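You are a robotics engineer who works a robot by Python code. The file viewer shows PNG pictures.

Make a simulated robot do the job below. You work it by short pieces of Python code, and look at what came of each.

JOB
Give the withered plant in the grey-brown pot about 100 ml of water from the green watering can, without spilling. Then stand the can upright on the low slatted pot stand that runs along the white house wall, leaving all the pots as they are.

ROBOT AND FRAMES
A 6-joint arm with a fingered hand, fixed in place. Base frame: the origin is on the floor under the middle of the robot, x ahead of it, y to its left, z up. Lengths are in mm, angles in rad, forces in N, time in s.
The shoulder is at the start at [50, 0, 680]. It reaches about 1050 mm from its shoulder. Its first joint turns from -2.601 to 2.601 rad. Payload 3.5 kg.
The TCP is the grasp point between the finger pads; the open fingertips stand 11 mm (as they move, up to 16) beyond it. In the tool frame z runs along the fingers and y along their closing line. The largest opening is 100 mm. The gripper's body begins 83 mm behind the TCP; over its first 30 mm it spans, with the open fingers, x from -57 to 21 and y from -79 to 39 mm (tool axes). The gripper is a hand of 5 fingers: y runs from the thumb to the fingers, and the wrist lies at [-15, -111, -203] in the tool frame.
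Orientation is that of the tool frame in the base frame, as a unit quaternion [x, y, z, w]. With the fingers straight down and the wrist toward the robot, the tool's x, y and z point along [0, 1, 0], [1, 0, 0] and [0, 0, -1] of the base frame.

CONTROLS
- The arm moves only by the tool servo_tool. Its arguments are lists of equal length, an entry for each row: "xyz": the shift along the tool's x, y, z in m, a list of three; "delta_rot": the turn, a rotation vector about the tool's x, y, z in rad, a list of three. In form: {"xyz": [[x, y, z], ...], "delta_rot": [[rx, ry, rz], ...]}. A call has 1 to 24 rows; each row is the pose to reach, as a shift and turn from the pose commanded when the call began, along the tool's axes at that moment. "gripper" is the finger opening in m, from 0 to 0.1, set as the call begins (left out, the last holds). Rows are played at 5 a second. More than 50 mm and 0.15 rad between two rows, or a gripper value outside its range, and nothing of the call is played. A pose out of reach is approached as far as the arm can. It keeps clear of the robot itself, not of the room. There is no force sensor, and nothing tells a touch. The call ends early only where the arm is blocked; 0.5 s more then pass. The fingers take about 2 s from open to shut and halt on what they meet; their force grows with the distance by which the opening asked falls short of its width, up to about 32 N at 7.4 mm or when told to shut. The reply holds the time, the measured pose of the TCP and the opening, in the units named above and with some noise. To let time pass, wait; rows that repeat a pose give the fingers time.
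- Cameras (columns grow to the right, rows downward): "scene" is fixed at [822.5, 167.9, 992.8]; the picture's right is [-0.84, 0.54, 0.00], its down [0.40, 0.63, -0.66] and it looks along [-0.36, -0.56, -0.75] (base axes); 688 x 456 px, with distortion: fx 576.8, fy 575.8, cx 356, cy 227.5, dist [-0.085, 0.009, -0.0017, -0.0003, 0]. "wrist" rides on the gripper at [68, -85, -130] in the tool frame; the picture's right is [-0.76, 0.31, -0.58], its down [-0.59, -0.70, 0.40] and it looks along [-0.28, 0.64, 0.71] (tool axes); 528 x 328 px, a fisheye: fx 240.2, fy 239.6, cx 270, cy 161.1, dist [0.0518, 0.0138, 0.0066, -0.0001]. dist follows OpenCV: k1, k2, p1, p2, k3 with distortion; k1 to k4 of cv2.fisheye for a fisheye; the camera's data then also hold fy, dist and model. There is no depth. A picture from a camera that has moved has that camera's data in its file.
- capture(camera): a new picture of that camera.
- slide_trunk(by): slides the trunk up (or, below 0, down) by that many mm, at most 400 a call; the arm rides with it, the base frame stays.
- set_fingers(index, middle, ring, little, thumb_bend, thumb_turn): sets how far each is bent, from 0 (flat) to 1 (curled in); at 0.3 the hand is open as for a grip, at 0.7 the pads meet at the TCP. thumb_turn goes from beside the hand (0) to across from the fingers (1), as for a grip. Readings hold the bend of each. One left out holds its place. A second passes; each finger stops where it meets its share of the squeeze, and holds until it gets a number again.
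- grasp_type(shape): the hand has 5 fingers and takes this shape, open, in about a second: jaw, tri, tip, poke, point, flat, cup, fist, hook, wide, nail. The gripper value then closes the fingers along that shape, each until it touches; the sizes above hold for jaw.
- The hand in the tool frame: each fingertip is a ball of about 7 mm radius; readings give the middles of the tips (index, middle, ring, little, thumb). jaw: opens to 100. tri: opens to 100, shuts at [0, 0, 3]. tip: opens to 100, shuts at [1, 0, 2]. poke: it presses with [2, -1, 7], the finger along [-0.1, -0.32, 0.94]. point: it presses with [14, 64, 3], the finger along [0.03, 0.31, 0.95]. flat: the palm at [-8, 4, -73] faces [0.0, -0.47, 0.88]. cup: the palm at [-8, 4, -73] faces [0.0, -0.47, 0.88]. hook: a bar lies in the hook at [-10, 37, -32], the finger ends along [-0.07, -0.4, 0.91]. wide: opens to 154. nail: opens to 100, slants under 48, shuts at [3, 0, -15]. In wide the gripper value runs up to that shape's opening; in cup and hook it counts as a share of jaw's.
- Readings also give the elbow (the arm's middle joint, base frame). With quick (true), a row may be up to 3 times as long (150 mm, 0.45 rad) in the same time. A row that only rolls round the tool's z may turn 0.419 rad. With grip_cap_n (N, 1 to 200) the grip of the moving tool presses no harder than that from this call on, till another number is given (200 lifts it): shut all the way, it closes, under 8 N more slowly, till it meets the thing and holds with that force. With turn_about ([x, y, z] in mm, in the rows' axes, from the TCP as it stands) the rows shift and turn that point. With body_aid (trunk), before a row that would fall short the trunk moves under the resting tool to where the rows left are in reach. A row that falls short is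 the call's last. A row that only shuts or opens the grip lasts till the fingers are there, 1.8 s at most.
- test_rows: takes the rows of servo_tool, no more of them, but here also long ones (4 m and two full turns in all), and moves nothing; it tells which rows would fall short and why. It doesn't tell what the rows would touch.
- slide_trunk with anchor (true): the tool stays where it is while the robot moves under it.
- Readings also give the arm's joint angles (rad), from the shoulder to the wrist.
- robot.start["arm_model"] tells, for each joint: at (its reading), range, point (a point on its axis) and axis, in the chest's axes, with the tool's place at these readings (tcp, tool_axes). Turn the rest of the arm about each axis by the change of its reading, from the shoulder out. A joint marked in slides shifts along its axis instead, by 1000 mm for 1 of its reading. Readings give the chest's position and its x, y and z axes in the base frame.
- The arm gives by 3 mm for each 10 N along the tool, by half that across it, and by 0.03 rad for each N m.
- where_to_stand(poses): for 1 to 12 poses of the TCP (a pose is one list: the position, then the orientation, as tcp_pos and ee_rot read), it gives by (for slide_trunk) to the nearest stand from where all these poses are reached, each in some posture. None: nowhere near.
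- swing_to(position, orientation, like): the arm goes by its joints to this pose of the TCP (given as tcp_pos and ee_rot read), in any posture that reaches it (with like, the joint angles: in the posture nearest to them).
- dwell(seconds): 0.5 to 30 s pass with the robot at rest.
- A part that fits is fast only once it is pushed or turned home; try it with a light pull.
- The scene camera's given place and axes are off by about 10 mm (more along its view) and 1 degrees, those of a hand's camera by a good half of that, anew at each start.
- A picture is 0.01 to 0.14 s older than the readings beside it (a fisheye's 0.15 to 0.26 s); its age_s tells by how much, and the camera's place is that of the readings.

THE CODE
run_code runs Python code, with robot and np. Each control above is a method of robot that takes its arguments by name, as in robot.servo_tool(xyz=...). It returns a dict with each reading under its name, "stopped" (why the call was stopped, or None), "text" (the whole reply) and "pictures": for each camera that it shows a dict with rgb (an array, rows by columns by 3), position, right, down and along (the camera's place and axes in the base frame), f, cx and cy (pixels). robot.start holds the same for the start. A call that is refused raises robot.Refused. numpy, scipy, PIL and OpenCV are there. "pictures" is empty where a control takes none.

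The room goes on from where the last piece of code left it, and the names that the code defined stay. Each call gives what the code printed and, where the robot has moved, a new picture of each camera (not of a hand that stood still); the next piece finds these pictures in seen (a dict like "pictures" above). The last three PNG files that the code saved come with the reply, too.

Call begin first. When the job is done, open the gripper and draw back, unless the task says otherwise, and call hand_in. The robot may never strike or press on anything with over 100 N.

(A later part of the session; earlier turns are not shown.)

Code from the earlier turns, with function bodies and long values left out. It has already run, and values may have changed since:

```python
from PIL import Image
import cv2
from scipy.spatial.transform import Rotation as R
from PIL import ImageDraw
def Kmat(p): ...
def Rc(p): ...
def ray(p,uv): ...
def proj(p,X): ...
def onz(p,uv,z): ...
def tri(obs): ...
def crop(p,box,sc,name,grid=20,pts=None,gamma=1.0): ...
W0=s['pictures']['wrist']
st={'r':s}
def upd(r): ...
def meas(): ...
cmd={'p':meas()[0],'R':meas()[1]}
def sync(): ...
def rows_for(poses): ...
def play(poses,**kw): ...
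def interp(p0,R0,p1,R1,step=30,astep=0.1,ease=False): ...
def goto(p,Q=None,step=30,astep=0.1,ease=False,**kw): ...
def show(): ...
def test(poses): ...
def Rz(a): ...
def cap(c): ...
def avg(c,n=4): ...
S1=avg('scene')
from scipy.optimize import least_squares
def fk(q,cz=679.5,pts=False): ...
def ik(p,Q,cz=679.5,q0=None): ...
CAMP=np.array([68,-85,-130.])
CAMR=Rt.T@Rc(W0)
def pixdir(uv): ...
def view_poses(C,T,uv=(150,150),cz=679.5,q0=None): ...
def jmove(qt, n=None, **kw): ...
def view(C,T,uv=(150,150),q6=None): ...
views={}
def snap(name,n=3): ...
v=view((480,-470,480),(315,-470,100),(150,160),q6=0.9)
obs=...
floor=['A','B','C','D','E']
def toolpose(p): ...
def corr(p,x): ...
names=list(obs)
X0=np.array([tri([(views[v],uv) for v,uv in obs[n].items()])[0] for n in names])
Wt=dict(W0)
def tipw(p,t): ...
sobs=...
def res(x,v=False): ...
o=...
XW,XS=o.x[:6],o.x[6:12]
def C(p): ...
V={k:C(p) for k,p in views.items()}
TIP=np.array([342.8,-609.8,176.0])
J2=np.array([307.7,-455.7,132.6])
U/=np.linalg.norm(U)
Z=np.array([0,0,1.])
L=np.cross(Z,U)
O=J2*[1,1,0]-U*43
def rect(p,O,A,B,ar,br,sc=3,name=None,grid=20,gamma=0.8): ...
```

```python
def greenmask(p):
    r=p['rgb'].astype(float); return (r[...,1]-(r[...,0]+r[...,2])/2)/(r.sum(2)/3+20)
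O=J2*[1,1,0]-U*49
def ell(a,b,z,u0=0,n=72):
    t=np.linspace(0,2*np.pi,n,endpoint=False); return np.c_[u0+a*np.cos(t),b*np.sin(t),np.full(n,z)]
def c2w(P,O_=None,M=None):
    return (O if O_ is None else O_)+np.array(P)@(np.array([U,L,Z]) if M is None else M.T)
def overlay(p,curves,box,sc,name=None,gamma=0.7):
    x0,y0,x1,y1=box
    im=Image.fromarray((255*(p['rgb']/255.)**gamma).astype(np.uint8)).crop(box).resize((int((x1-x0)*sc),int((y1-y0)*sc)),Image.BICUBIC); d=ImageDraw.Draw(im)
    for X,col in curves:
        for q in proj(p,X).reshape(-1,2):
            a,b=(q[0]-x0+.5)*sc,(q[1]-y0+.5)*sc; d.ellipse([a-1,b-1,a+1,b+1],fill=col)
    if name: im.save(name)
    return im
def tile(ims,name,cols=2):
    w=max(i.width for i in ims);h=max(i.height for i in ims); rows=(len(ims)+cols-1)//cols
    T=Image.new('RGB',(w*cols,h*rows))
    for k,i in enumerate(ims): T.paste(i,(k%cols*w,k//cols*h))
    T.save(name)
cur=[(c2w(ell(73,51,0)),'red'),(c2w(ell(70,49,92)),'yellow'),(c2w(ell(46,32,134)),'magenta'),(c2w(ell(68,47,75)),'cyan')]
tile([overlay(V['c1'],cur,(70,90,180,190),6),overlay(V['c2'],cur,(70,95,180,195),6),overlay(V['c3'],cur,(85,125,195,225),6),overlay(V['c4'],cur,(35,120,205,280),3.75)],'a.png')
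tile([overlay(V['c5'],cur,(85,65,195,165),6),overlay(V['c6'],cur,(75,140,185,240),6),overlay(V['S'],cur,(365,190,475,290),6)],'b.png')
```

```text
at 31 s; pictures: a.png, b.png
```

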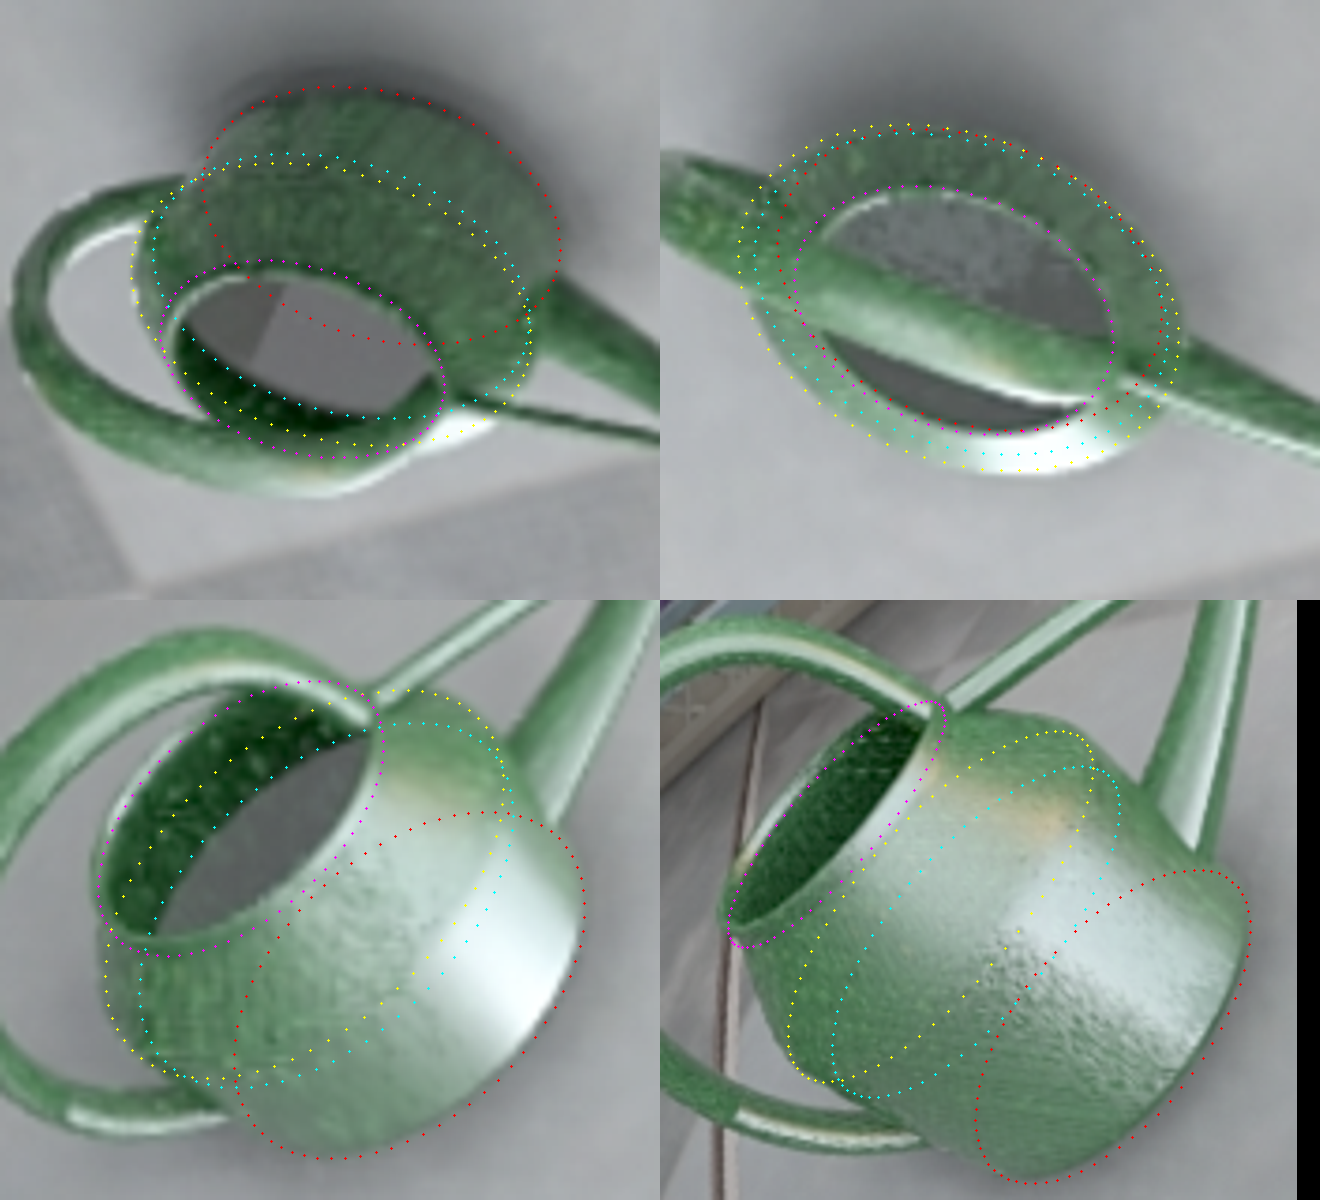

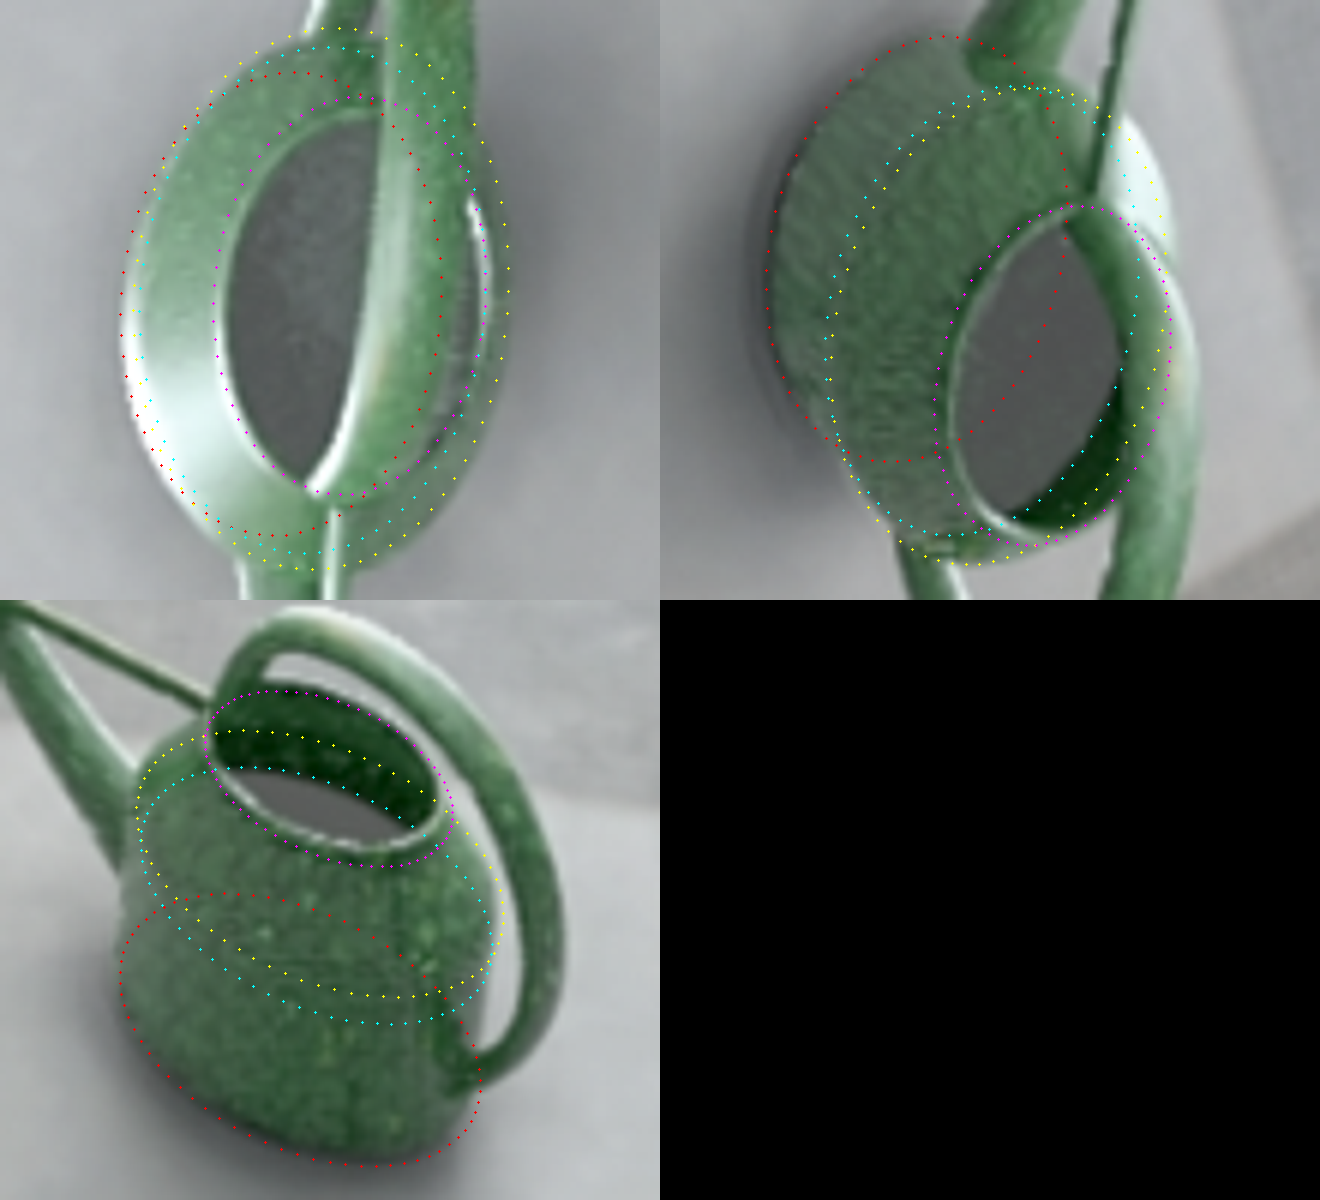

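```python
goto(cmd['p']+[0,0,120],step=35)
v=view((500,-400,560),(735,-440,200),(150,150),q6=-0.6); jmove(v[2]); snap('pot2')
v=view((520,-60,580),(735,-40,130),(140,170),q6=-0.5); jmove(v[2]); snap('st2')
v=view((700,-40,640),(735,-20,130),(130,170),q6=-0.5); jmove(v[2]); snap('st3')
for n,f in zip(['pot2','st2','st3'],'abc'): crop(views[n],(0,0,320,328),3.3,f+'.png',gamma=0.8)
V={k:C(p) for k,p in views.items()}
```

```text
t 32.7 tcp [ 343.  -475.7  502. ] err [ 1.104 -1.423  0.275] rot err [ 0.001  0.002 -0.003] open 99.9 q [0.864, 1.618, 0.0, 0.133, -0.56, -1.822, 0.773] chest z 679.4
[ 556.01  -500.381  435.358] [ 0.877  1.484  0.     0.121  0.395 -0.839 -0.55 ]
min z 427.8188224792282
t 36.3 tcp [ 554.7 -501.6  433.1] err [-1.31  -1.219 -2.258] rot err [0.001 0.007 0.003] open 99.9 q [0.88, 1.482, 0.0, 0.122, 0.393, -0.845, -0.553] chest z 679.4
[ 641.522 -117.902  476.904] [ 0.265  1.554  0.     0.003  0.294 -0.869 -0.858]
min z 435.35812662540945
t 39.5 tcp [ 642.1 -117.8  477.2] err [0.578 0.102 0.296] rot err [-0.     0.002  0.   ] open 99.9 q [0.267, 1.555, 0.0, 0.003, 0.297, -0.873, -0.86] chest z 679.4
[ 769.071 -110.467  502.114] [ 0.162  1.643  0.     0.198  0.045 -1.258 -0.49 ]
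min z 476.904250610377
t 41.4 tcp [ 769.7 -111.7  500.4] err [ 0.629 -1.233 -1.714] rot err [ 0.002  0.003 -0.003] open 99.9 q [0.168, 1.639, 0.0, 0.199, 0.049, -1.258, -0.492] chest z 679.5
at 42 s; pictures: scene, wrist, a.png, b.png, c.png
```

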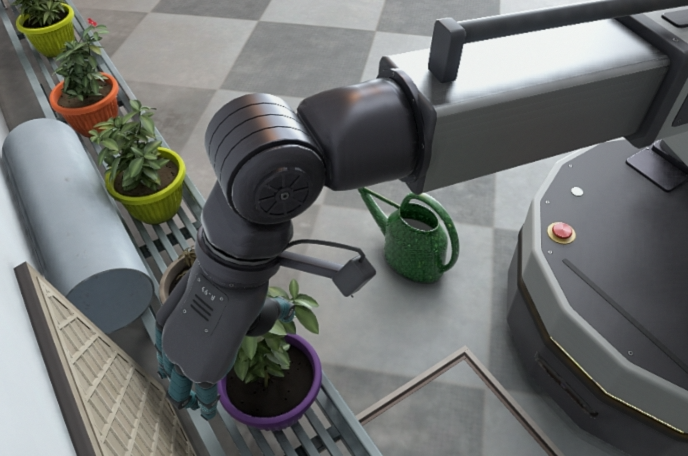

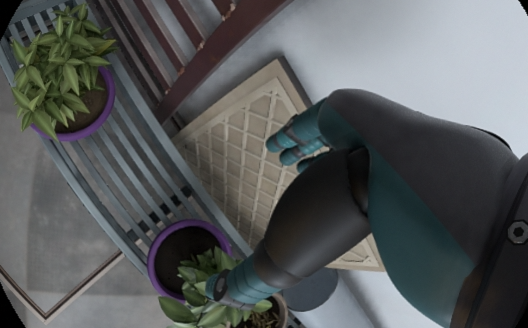

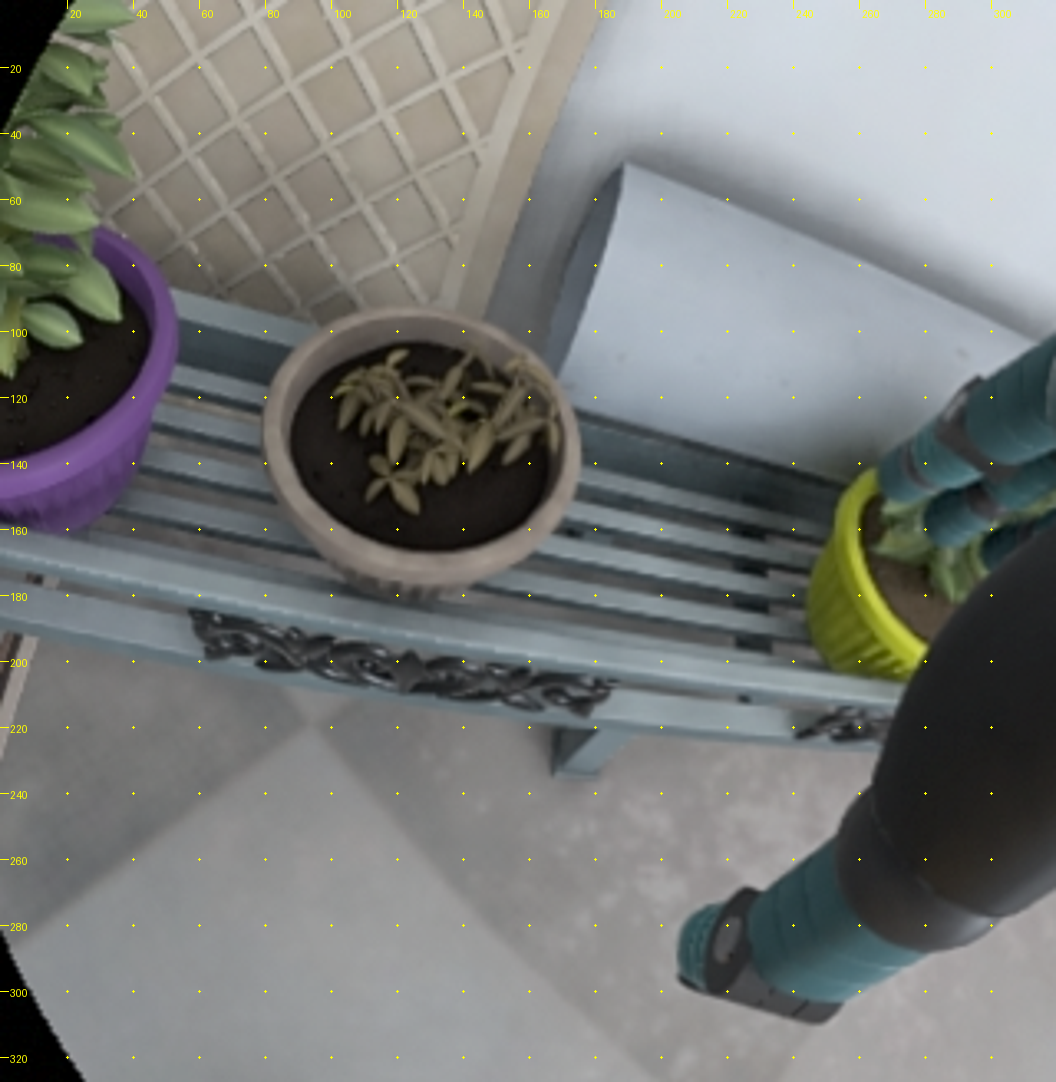

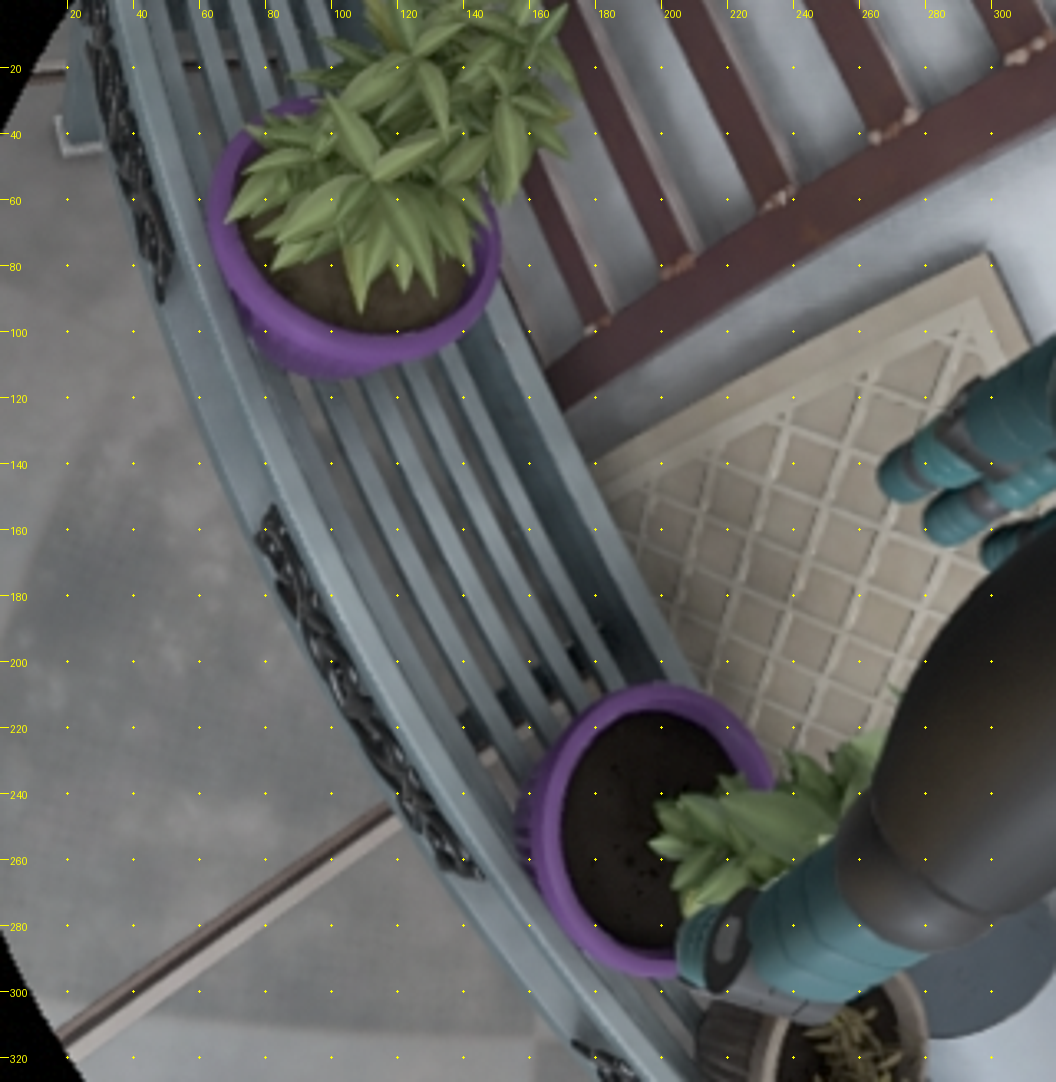

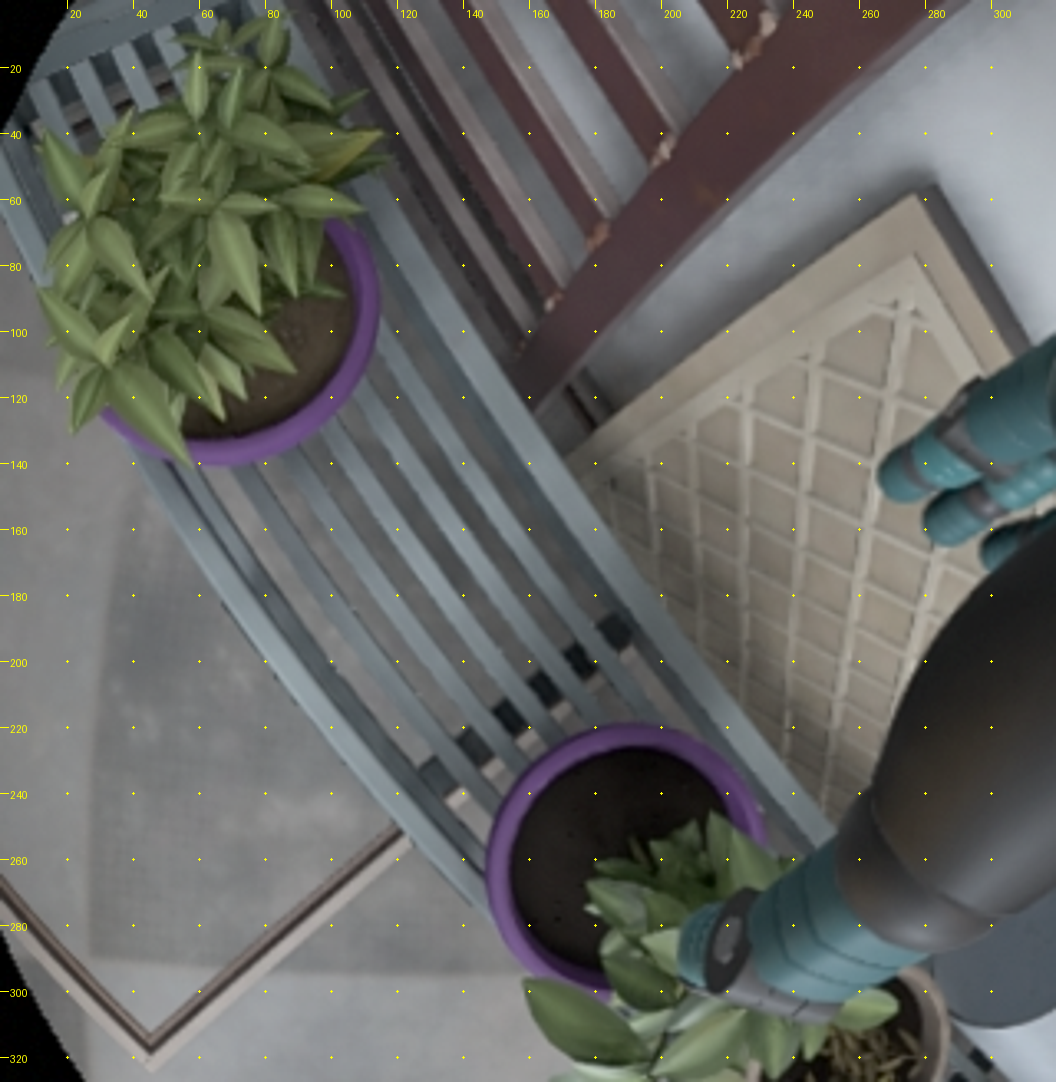

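```python
def fitcirc(ob,x0):
    def f(x):
        t=np.linspace(0,2*np.pi,720); P=np.c_[x[0]+x[3]*np.cos(t),x[1]+x[3]*np.sin(t),np.full(720,x[2])]; r=[]
        for k,pts in ob.items():
            for uv in pts:
                X=onz(V[k],uv,x[2]); r.append(np.hypot(*(X[:2]-x[:2]))-x[3])
        return np.array(r)
    o=least_squares(f,x0); print(o.x,o.fun.round(1)); return o.x
POT=fitcirc(dict(pot1=[(88.5,140),(131,92),(175.5,137),(131,182)],pot2=[(79.5,130),(124,93),(175.5,139),(128,177)],S=[(159,292),(210,246),(252,280),(200,323)]),[735,-440,230,75.])
P1=fitcirc(dict(st3=[(147,262),(190,218.5),(231,250)],st2=[(160,250),(198,207),(196,295)],S=[(215.5,380),(321,372),(270,424)],pot1=[(7,45),(55,92),(103,47)]),[720,-240,230,75.])
P2=fitcirc(dict(st3=[(115,88),(68,140.5),(97,127)],st2=[(62.5,62),(151,74),(115,109)],st1=[(75,105),(156,106),(118,147)]),[720,200,230,75.])
ex,ey=np.eye(3)[:2]
for z,f in ((115,'a'),(180,'b')):
    tile([rect(V[k],np.array([0,0,z]),ex,ey,(600,860),(-260,260),1.7) for k in ('st2','st3','S')],f+'.png',3)
```

```text
[ 728.515 -415.487  242.323   75.062] [-1.1  0.3  0.3  0.4  0.2  1.1 -1.7  2.7 -0.7  0.5 -2.   0.1]
[ 721.532 -219.723  241.699   74.797] [-0.9 -0.4  1.5  3.2  0.1 -1.1 -0.9 -0.2 -1.6  0.1 -0.8  1.1]
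[722.926 117.357 241.566  75.126] [-0.4  1.  -1.1  1.1 -0.7 -0.5 -1.4  1.6  0.5]
at 42 s; pictures: a.png, b.png
```

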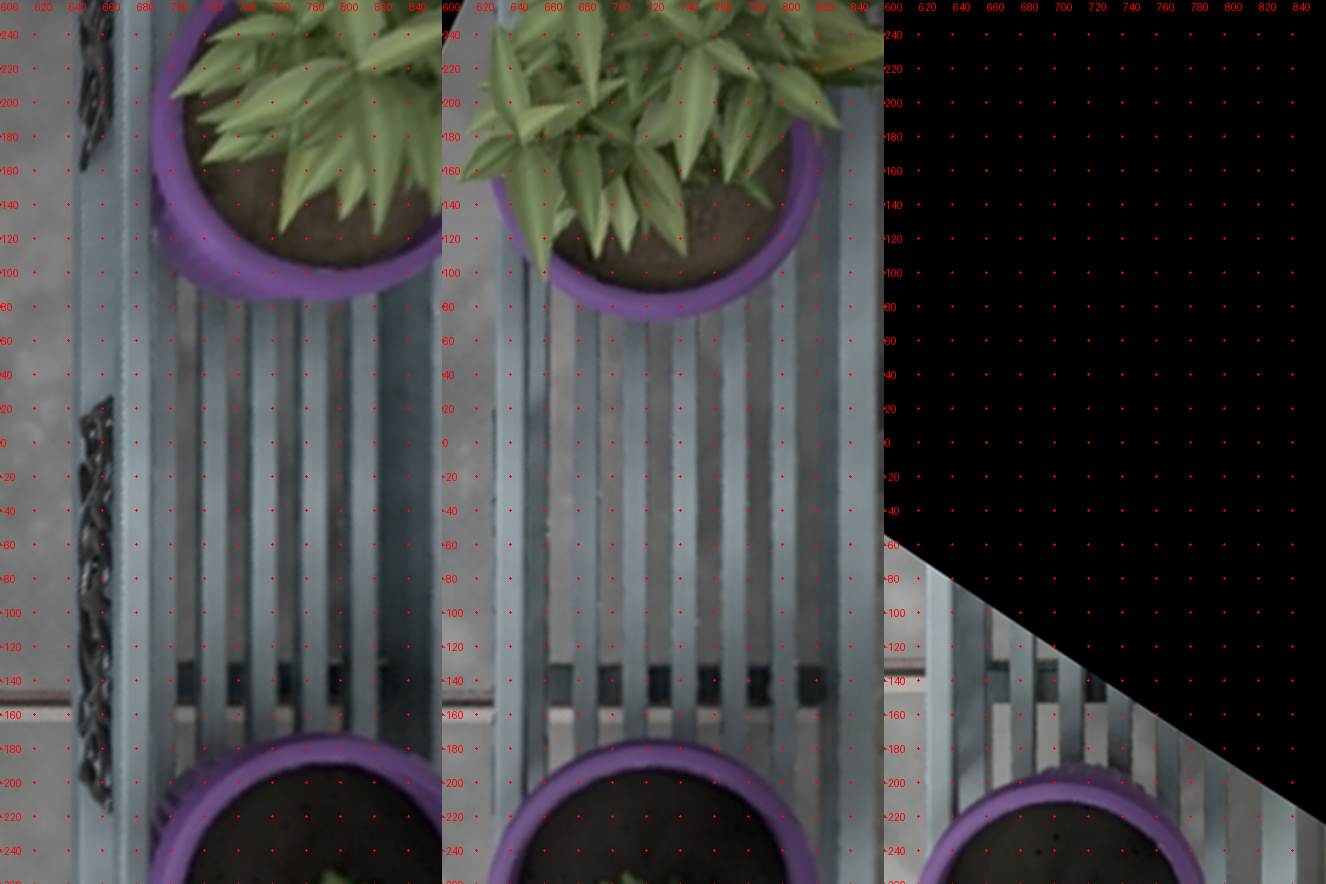

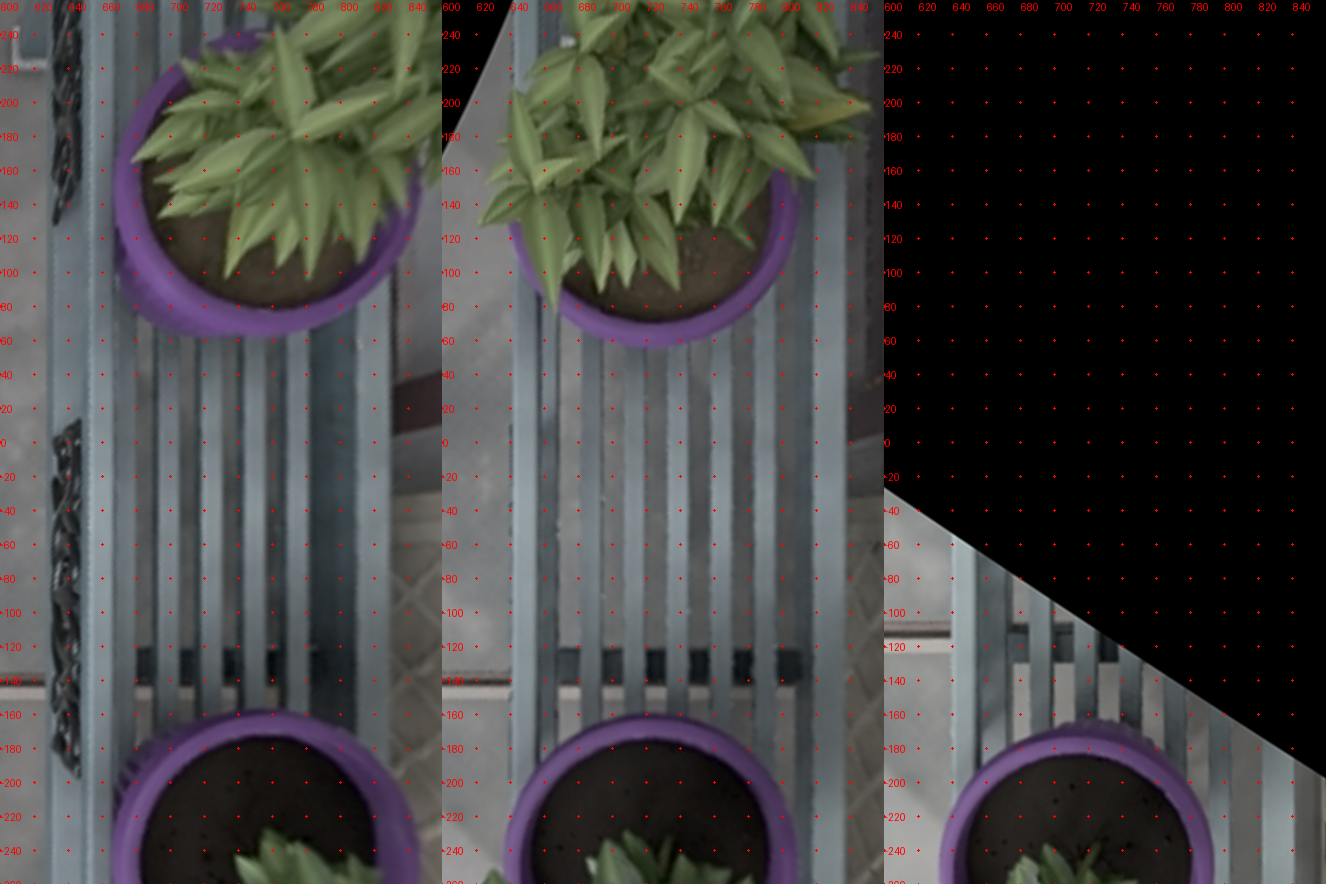

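```python
# plane sweep in the x-z cross-section: photo-consistency of edges along y
def prof(p,xs,z,ys):
    X=np.array([[x,y,z] for y in ys for x in xs],float); uv=proj(p,X).astype(np.float32).reshape(len(ys),len(xs),2)
    g=cv2.remap(p['rgb'].mean(2).astype(np.float32),uv[...,0],uv[...,1],cv2.INTER_CUBIC)
    return g.mean(0)
xs=np.arange(600,900,0.25); zs=np.arange(260,90,-0.25)
ims=[]
for k,ys in (('st2',np.arange(-110,-20,10)),('st3',np.arange(-110,-20,10)),('S',np.arange(-545,-505,10)),('c3',None)):
    if ys is None: continue
    if k=='S': ys=np.arange(-240,-170,10)
    ims.append(np.array([prof(V[k],xs,z,ys) for z in zs[::4]]))
G=np.stack([cv2.resize(i,(len(xs),len(zs))) for i in ims],-1)
G[...,2]=G[...,1]
im=Image.fromarray(np.clip(G*1.5,0,255).astype(np.uint8)); d=ImageDraw.Draw(im)
for x in range(600,900,20):
    d.text(((x-600)*4,0),str(x),fill='yellow')
    for z in range(100,260,20): d.ellipse([(x-600)*4-1,(260-z)*4-1,(x-600)*4+1,(260-z)*4+1],fill='yellow')
for z in range(100,260,20): d.text((0,(260-z)*4),str(z),fill='yellow')
im.save('a.png')
rect(V['c4'],np.array([643,0,0.]),-ey,Z,(150,700),(0,400),2.2,'b.png')
rect(V['S'],np.array([0,0,143.]),-ey,ex,(50,750),(580,950),1.8,'c.png')
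```

```text
at 42 s; pictures: a.png, b.png, c.png
```

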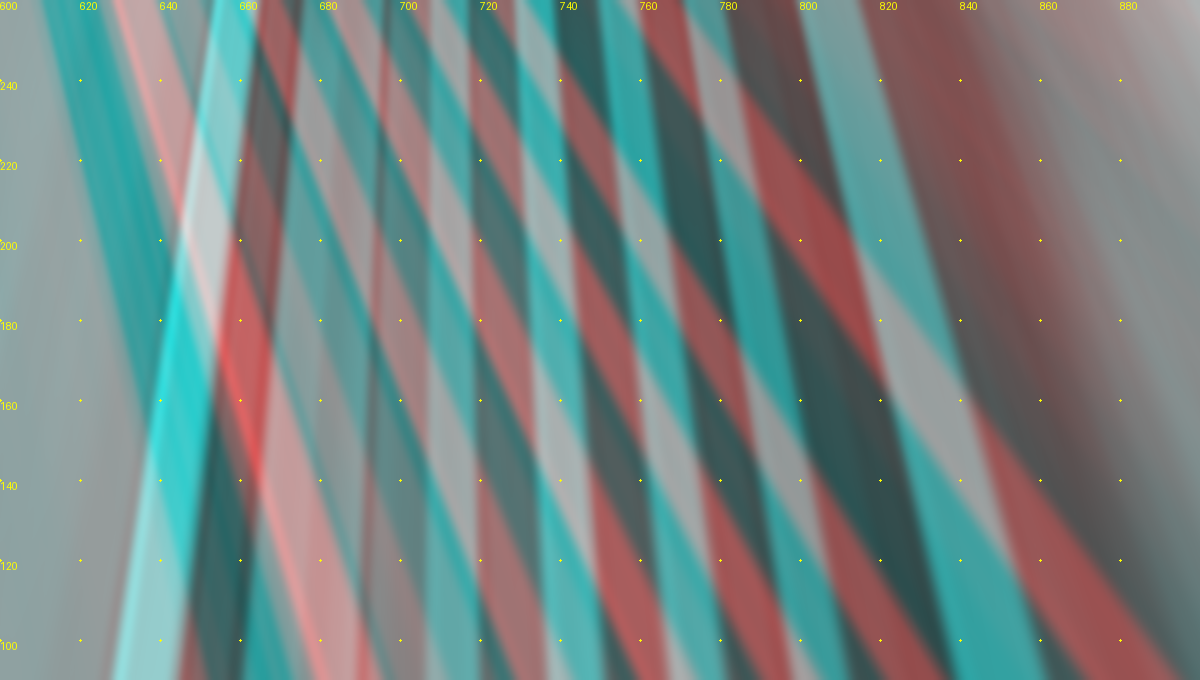

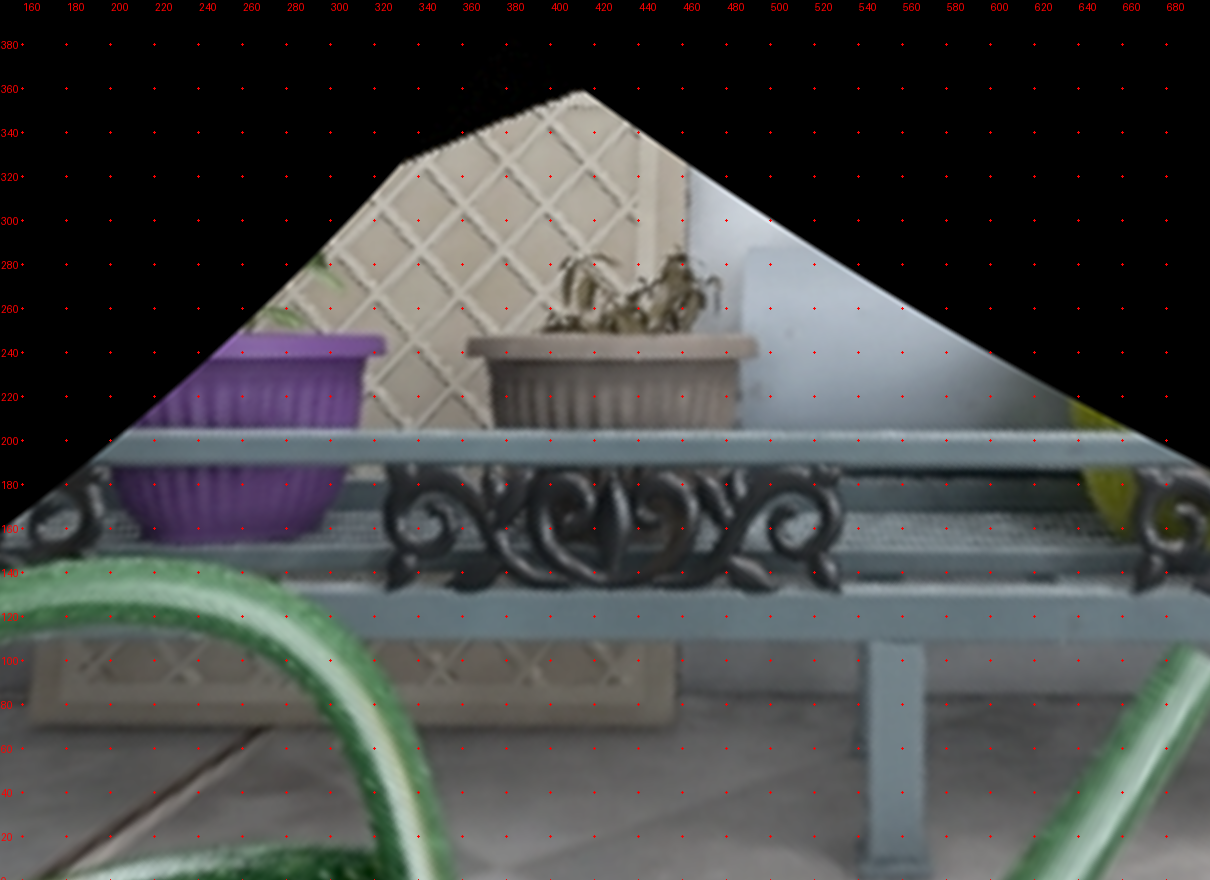

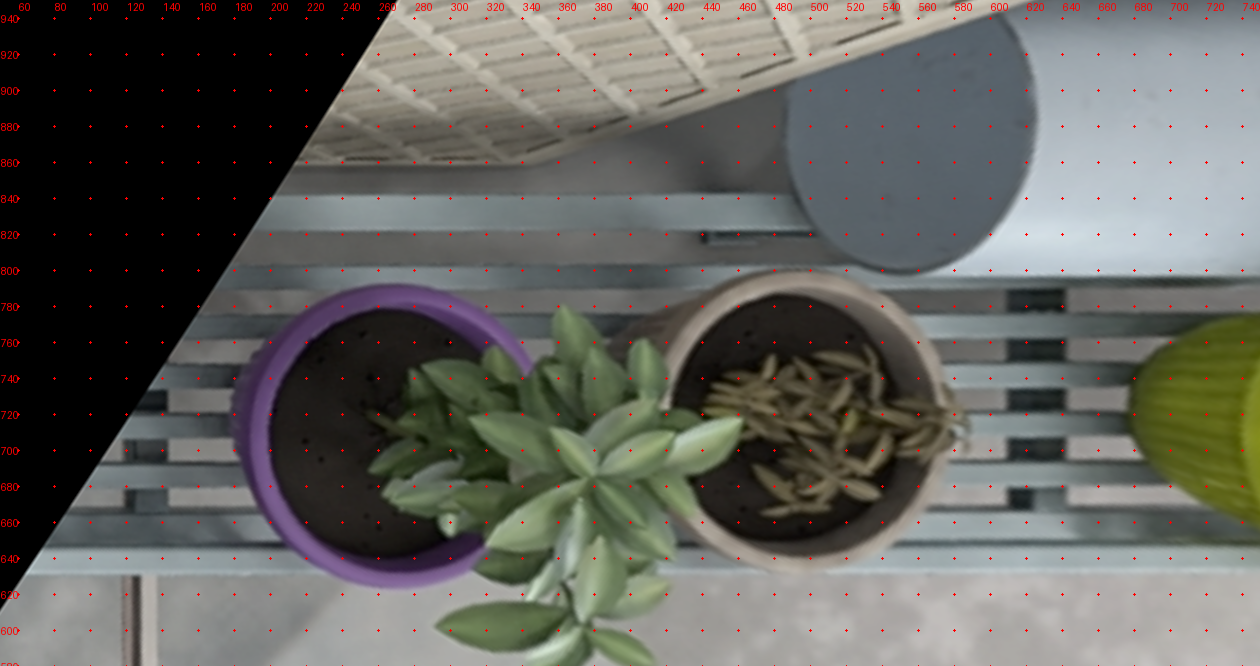

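```python
print('panel top left',tri([(V['st2'],(298.5,76)),(V['st3'],(277,58.5)),(C(W0),(238,117))]))
print('panel top right',tri([(V['pot1'],(283,44)),(V['st1'],(348,292.5)),(V['S'],(26.5,262))]))
print('brown',tri([(V['st2'],(205,81)),(V['st3'],(181,71)),(V['st1'],(209.5,108))]),tri([(V['st2'],(234.5,60)),(V['st3'],(200,46)),(V['st1'],(234,95))]),tri([(V['st2'],(181,98.5)),(V['st3'],(167,90.5)),(V['st1'],(191,118))]))
print('P1 plant top',tri([(V['S'],(250,320)),(V['st3'],(236,304))]),tri([(V['S'],(318,333)),(V['st3'],(159,297)),(V['st1'],(180,281))]))
print('P2 leaf',tri([(V['st2'],(108.5,94)),(V['st3'],(57.5,140.5)),(V['st1'],(118.5,152))]))
def hookR(psi,pitch=0,alpha=0):
    # can frame (U,L,Z) -> tool axes; pitch>0: index side up
    f=np.array([0,.882,.471]);n=np.array([0,-.471,.882]);x=np.array([1.,0,0])
    M=np.outer([1,0,0],x)+np.outer([0,0,-1],f)+np.outer([0,1,0],n)
    return Rz(psi)*R.from_rotvec([0,-pitch,0])*R.from_rotvec([alpha,0,0])*R.from_matrix(R.from_matrix(M).as_matrix())
PSI=np.arctan2(U[1],U[0]); print(np.degrees(PSI))
for psi in (-1.35,-1.9,-2.1):
    print(ik(np.array([560,-180,560.]),hookR(psi)))
print(ik(c2w([-20,0,190]),hookR(PSI,0.2)))
```

```text
panel top left (array([930.27 , -27.591, 429.136]), [[0.2, 0.5], [-1.0, -0.3], [0.4, -0.4]])
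panel top right (array([ 933.324, -429.89 ,  428.445]), [[-1.9, -0.5], [-0.5, 0.2], [-2.7, -1.6]])
brown (array([897.367,  52.164, 258.649]), [[0.1, 0.1], [-0.1, 0.2], [-0.0, -0.2]]) (array([906.706,  53.141, 339.023]), [[0.5, 0.4], [0.4, -0.7], [-0.9, 0.0]]) (array([886.219,  51.11 , 182.23 ]), [[-0.0, 0.1], [-0.1, 0.0], [0.1, -0.1]])
P1 plant top (array([ 722.23 , -229.781,  387.611]), [[-0.7, -6.5], [-3.0, -5.9]]) (array([ 666.599, -161.342,  386.963]), [[-0.7, -0.5], [-1.2, -1.4], [0.1, 0.8]])
P2 leaf (array([678.884,  40.892, 303.25 ]), [[7.0, 2.5], [1.2, 0.6], [-6.7, -2.3]])
-77.1684173298973
(array([ 0.111,  1.736,  0.   ,  0.   , -0.142, -1.386, -3.002]), np.float64(0.5829187715447477))
(array([ 0.257,  1.761,  0.   ,  0.   , -0.067, -1.419, -3.002]), np.float64(0.1738246192598003))
(array([ 0.242,  1.758,  0.   ,  0.   , -0.125, -1.424, -2.842]), np.float64(0.13982803504270794))
(array([ 1.283,  0.898,  0.   ,  0.006, -2.516,  0.773, -1.979]), np.float64(1.1557620811409164e-14))
at 42 s; pictures: none, as the robot has not moved
```

```python
BAR=np.array([-18,37,-32.])
def canR(psi,tilt=0): return Rz(psi)*R.from_rotvec([0,tilt,0])
def grip_in_can(pitch=0.2,alpha=0,gp=(-28,0,197),flip=False):
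    Q=hookR(np.pi if flip else 0,-pitch if flip else pitch,alpha); return np.array(gp)-Q.apply(BAR),Q
def tool_for(Oc,Rcan,g): return Oc+Rcan.apply(g[0]),Rcan*g[1]
TIPC=np.array([207,0,176.])
def keyposes(g,pp=-0.5,pl=-0.96):
    Rp=canR(pp,0.47)
    return dict(pick=tool_for(O,canR(PSI),g),lift=tool_for(O+[0,0,280],canR(PSI),g),pour=tool_for(np.array([705,-410,300])-Rp.apply(TIPC),Rp,g),place=tool_for(np.array([742,-50,146]),canR(pl),g),above=tool_for(np.array([742,-50,300]),canR(pl),g))
for flip in (False,True):
  for al in (0,0.3):
    g=grip_in_can(alpha=al,flip=flip); print('flip',flip,'alpha',al)
    for k,(p,Q) in keyposes(g).items():
        print(' ',k,p.round(),*[ (cz,)+(lambda a:(a[0].round(2).tolist(),round(a[1],3)))(ik(p,Q,cz,[.7,1.4,0,.1,0,-1.3,1.2 if flip else -2])) for cz in (680,800)])
```

```text
flip False alpha 0
  pick [ 338. -384.  218.] (680, [1.17, 0.96, 0.0, 0.0, -2.56, 0.77, -1.82], np.float64(0.004)) (800, [1.17, 0.78, 0.0, 0.08, -2.43, 0.63, -1.99], np.float64(0.0))
  lift [ 338. -384.  498.] (680, [1.18, 1.6, 0.0, 0.0, -2.73, 1.49, -1.51], np.float64(0.237)) (800, [1.19, 1.31, 0.0, 0.0, -2.68, 1.2, -1.64], np.float64(0.199))
  pour [ 571. -285.  437.] (680, [0.7, 1.49, 0.0, 0.17, -2.75, 1.82, -1.67], np.float64(0.0)) (800, [0.7, 1.31, 0.0, 0.19, -2.77, 1.65, -1.74], np.float64(0.0))
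  place [771. -12. 364.] (680, [-0.14, 1.22, 0.0, 0.09, -0.55, -0.61, -3.0], np.float64(0.474)) (800, [-0.11, 1.05, 0.0, 0.14, -0.61, -0.44, -3.0], np.float64(0.405))
  above [771. -12. 518.] (680, [-0.19, 1.49, 0.0, 0.07, -0.47, -0.89, -3.0], np.float64(0.563)) (800, [-0.15, 1.28, 0.0, 0.08, -0.54, -0.67, -3.0], np.float64(0.494))
flip False alpha 0.3
  pick [ 331. -383.  230.] (680, [1.32, 0.9, 0.0, 0.02, -2.18, 0.95, -2.22], np.float64(0.0)) (800, [1.32, 0.74, 0.0, 0.1, -2.08, 0.86, -2.4], np.float64(0.0))
  lift [ 331. -383.  510.] (680, [1.33, 1.51, 0.0, 0.0, -2.39, 1.5, -1.76], np.float64(0.232)) (800, [1.34, 1.22, 0.0, 0.0, -2.32, 1.26, -1.97], np.float64(0.166))
  pour [ 570. -293.  450.] (680, [0.79, 1.44, 0.0, 0.17, -2.48, 1.86, -1.7], np.float64(0.0)) (800, [0.79, 1.27, 0.0, 0.2, -2.51, 1.72, -1.81], np.float64(0.0))
  place [764. -15. 376.] (680, [-0.07, 1.14, 0.0, 0.06, -0.59, -0.2, -3.0], np.float64(0.444)) (800, [0.15, 1.1, 0.0, 0.14, -2.39, 0.54, -1.38], np.float64(0.0))
  above [764. -15. 530.] (680, [-0.13, 1.4, 0.0, 0.02, -0.5, -0.48, -3.0], np.float64(0.538)) (800, [-0.09, 1.19, 0.0, 0.05, -0.57, -0.26, -3.0], np.float64(0.464))
flip True alpha 0
  pick [ 241. -370.  211.] (680, [0.8, 1.01, 0.0, 0.04, -0.52, -1.14, -0.73], np.float64(0.0)) (800, [0.8, 0.84, 0.0, 0.12, -0.57, -1.0, -0.62], np.float64(0.0))
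  lift [ 241. -370.  491.] (680, [0.8, 1.57, 0.0, 0.0, -0.47, -1.69, -0.99], np.float64(0.095)) (800, [0.8, 1.31, 0.0, 0.0, -0.48, -1.44, -0.87], np.float64(0.054))
  pour [ 496. -348.  447.] (680, [0.44, 1.49, 0.0, 0.15, -0.43, -1.77, -1.6], np.float64(0.0)) (800, [0.44, 1.31, 0.0, 0.17, -0.42, -1.6, -1.52], np.float64(0.0))
  place [676. -36. 357.] (680, [-0.08, 1.39, 0.0, 0.25, -0.38, -1.68, -0.47], np.float64(0.0)) (800, [-0.08, 1.24, 0.0, 0.28, -0.38, -1.53, -0.42], np.float64(0.0))
  above [676. -36. 511.] (680, [-0.08, 1.6, 0.0, 0.24, -0.4, -1.88, -0.56], np.float64(0.0)) (800, [-0.08, 1.44, 0.0, 0.25, -0.38, -1.72, -0.49], np.float64(0.0))
flip True alpha 0.3
  pick [ 248. -366.  223.] (680, [0.7, 1.0, 0.0, 0.09, -0.68, -1.42, -0.59], np.float64(0.0)) (800, [0.7, 0.84, 0.0, 0.17, -0.71, -1.3, -0.49], np.float64(0.0))
  lift [ 248. -366.  503.] (680, [0.7, 1.51, 0.0, 0.0, -0.7, -1.81, -0.91], np.float64(0.0)) (800, [0.7, 1.27, 0.0, 0.03, -0.68, -1.63, -0.76], np.float64(0.0))
  pour [ 503. -343.  459.] (680, [0.35, 1.44, 0.0, 0.15, -0.7, -1.77, -1.55], np.float64(0.0)) (800, [0.35, 1.26, 0.0, 0.18, -0.69, -1.63, -1.43], np.float64(0.0))
  place [681. -30. 369.] (680, [-0.11, 1.36, 0.0, 0.31, -0.5, -1.93, -0.46], np.float64(0.0)) (800, [-0.11, 1.22, 0.0, 0.33, -0.48, -1.79, -0.39], np.float64(0.034))
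  above [681. -30. 523.] (680, [-0.11, 1.56, 0.0, 0.28, -0.55, -2.01, -0.57], np.float64(0.107)) (800, [-0.11, 1.41, 0.0, 0.3, -0.51, -1.97, -0.49], np.float64(0.0))
at 42 s; pictures: none, as the robot has not moved
```

```python
g=grip_in_can()
for k,(p,Q) in keyposes(g).items():
    print(' ',k,p.round(),*[ (cz,)+(lambda a:(a[0].round(2).tolist(),round(a[1],3)))(ik(p,Q,cz,[.7,1.4,0,.1,0.4,-1.3,1.4])) for cz in (680,800)])
goto([680,-110,600],step=35)
r=upd(robot.slide_trunk(by=120)); sync(); show()
q,e=ik(np.array([520,-380,480.]),hookR(-0.6,0.2),799.5,[.7,1.4,0,.1,0.4,-1.3,1.4]); print(q,e)
jmove(q)
r=upd(robot.grasp_type(shape='hook')); print(r['text'])
Sa=cap('scene');Wa=cap('wrist')
def grip(v,n=3,**kw):
    r=upd(robot.servo_tool(xyz=[[0,0,0]]*n,delta_rot=[[0,0,0]]*n,gripper=v,**kw)); print(v,r['opening'],r['bend'],r['fingertips'],r['stopped']); return r
ims=[]
for v in (0.1,0.06,0.03,0.0):
    grip(v); robot.dwell(seconds=0.5); ims.append((cap('scene'),cap('wrist')))
tile([Image.fromarray(a['rgb']).crop((220,30,440,250)).resize((660,660),Image.BICUBIC) for a,b in ims],'a.png')
tile([Image.fromarray(b['rgb']) for a,b in ims],'b.png')
```

```text
pick [ 338. -384.  218.] (680, [1.17, 0.96, 0.0, 0.0, 0.58, -0.77, 1.32], np.float64(0.005)) (800, [1.17, 0.78, 0.0, 0.08, 0.71, -0.63, 1.15], np.float64(0.0))
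  lift [ 338. -384.  498.] (680, [1.18, 1.6, 0.0, 0.0, 0.41, -1.49, 1.63], np.float64(0.237)) (800, [1.19, 1.31, 0.0, 0.0, 0.46, -1.2, 1.5], np.float64(0.199))
  pour [ 571. -285.  437.] (680, [0.7, 1.49, 0.0, 0.17, 0.39, -1.82, 1.47], np.float64(0.0)) (800, [0.7, 1.31, 0.0, 0.19, 0.38, -1.65, 1.4], np.float64(0.0))
  place [771. -12. 364.] (680, [0.07, 1.35, 0.0, 0.12, 0.16, -0.9, 2.35], np.float64(0.0)) (800, [0.07, 1.17, 0.0, 0.16, 0.19, -0.72, 2.3], np.float64(0.0))
  above [771. -12. 518.] (680, [0.07, 1.61, 0.0, 0.11, 0.14, -1.16, 2.39], np.float64(0.0)) (800, [0.07, 1.41, 0.0, 0.12, 0.15, -0.96, 2.36], np.float64(0.0))
t 43.5 tcp [ 681.8 -108.7  599.5] err [ 1.8  1.3 -0.5] rot err [0.004 0.002 0.   ] open 99.9 q [0.187, 1.813, 0.0, 0.127, 0.056, -1.431, -0.504] chest z 679.5
t 45.5 tcp [ 681.5 -108.1  719.1] err [0. 0. 0.] rot err [0. 0. 0.] open 99.9 q [0.185, 1.808, 0.0, 0.127, 0.054, -1.428, -0.504] chest z 800.5
[ 0.906  1.345  0.     0.111  0.489 -1.325  1.103] 4.2192041344513404e-10
min z 481.0000000307334
t 50.5 tcp [ 519.4 -380.7  482.9] err [-0.6 -0.7  1.9] rot err [-0.003  0.002  0.006] open 99.9 q [0.909, 1.346, 0.0, 0.113, 0.487, -1.328, 1.098] chest z 801.5
time_s: 52.1
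tcp_pos: [519.3, -380.6, 482.9]
ee_rot: [0.832, -0.2, 0.231, -0.463]
opening: 40.0
shape: hook
bend: [0.47, 0.39, 0.42, 0.55, 0.7, 0.12]
fingertips: [[7.8, 42.0, -8.7], [-10.2, 47.1, -3.2], [-29.0, 44.4, -6.8], [-47.4, 32.1, -23.3], [49.6, 49.2, -41.4]]
joint angles: [0.908, 1.346, 0.0, 0.113, 0.487, -1.328, 1.098]
elbow: [342.3, -379.5, 691.8]
trunk travel left (down, up): [-295.0, 415.0]
chest position: [-1.1, 0.2, 801.5]
chest axes: [[1.0, 0.0, 0.001], [0.0, 1.0, 0.0003], [-0.001, -0.0003, 1.0]]
0.1 40.0 [0.48, 0.41, 0.47, 0.58, 0.72, 0.13] [[8.6, 40.3, -10.2], [-10.2, 45.6, -4.0], [-28.2, 39.0, -7.8], [-47.7, 29.3, -22.7], [49.8, 47.7, -39.4]] None
0.06 24.1 [0.73, 0.69, 0.72, 0.76, 0.7, 0.13] [[6.7, 17.5, -16.0], [-10.0, 17.8, -9.8], [-26.7, 14.2, -14.9], [-45.4, 9.1, -28.3], [49.6, 47.6, -38.8]] None
0.03 12.1 [0.83, 0.8, 0.81, 0.84, 0.7, 0.13] [[5.7, 4.5, -25.8], [-9.8, 5.0, -20.8], [-27.1, 1.0, -26.9], [-43.7, -2.0, -36.9], [48.8, 48.5, -39.1]] None
0.0 0.0 [1.0, 0.98, 0.96, 0.96, 0.77, 0.13] [[5.7, -11.9, -47.3], [-10.1, -11.9, -45.7], [-26.7, -13.8, -47.8], [-41.9, -11.9, -52.2], [40.0, 52.3, -40.2]] None
at 59 s; pictures: scene, wrist, a.png, b.png
```

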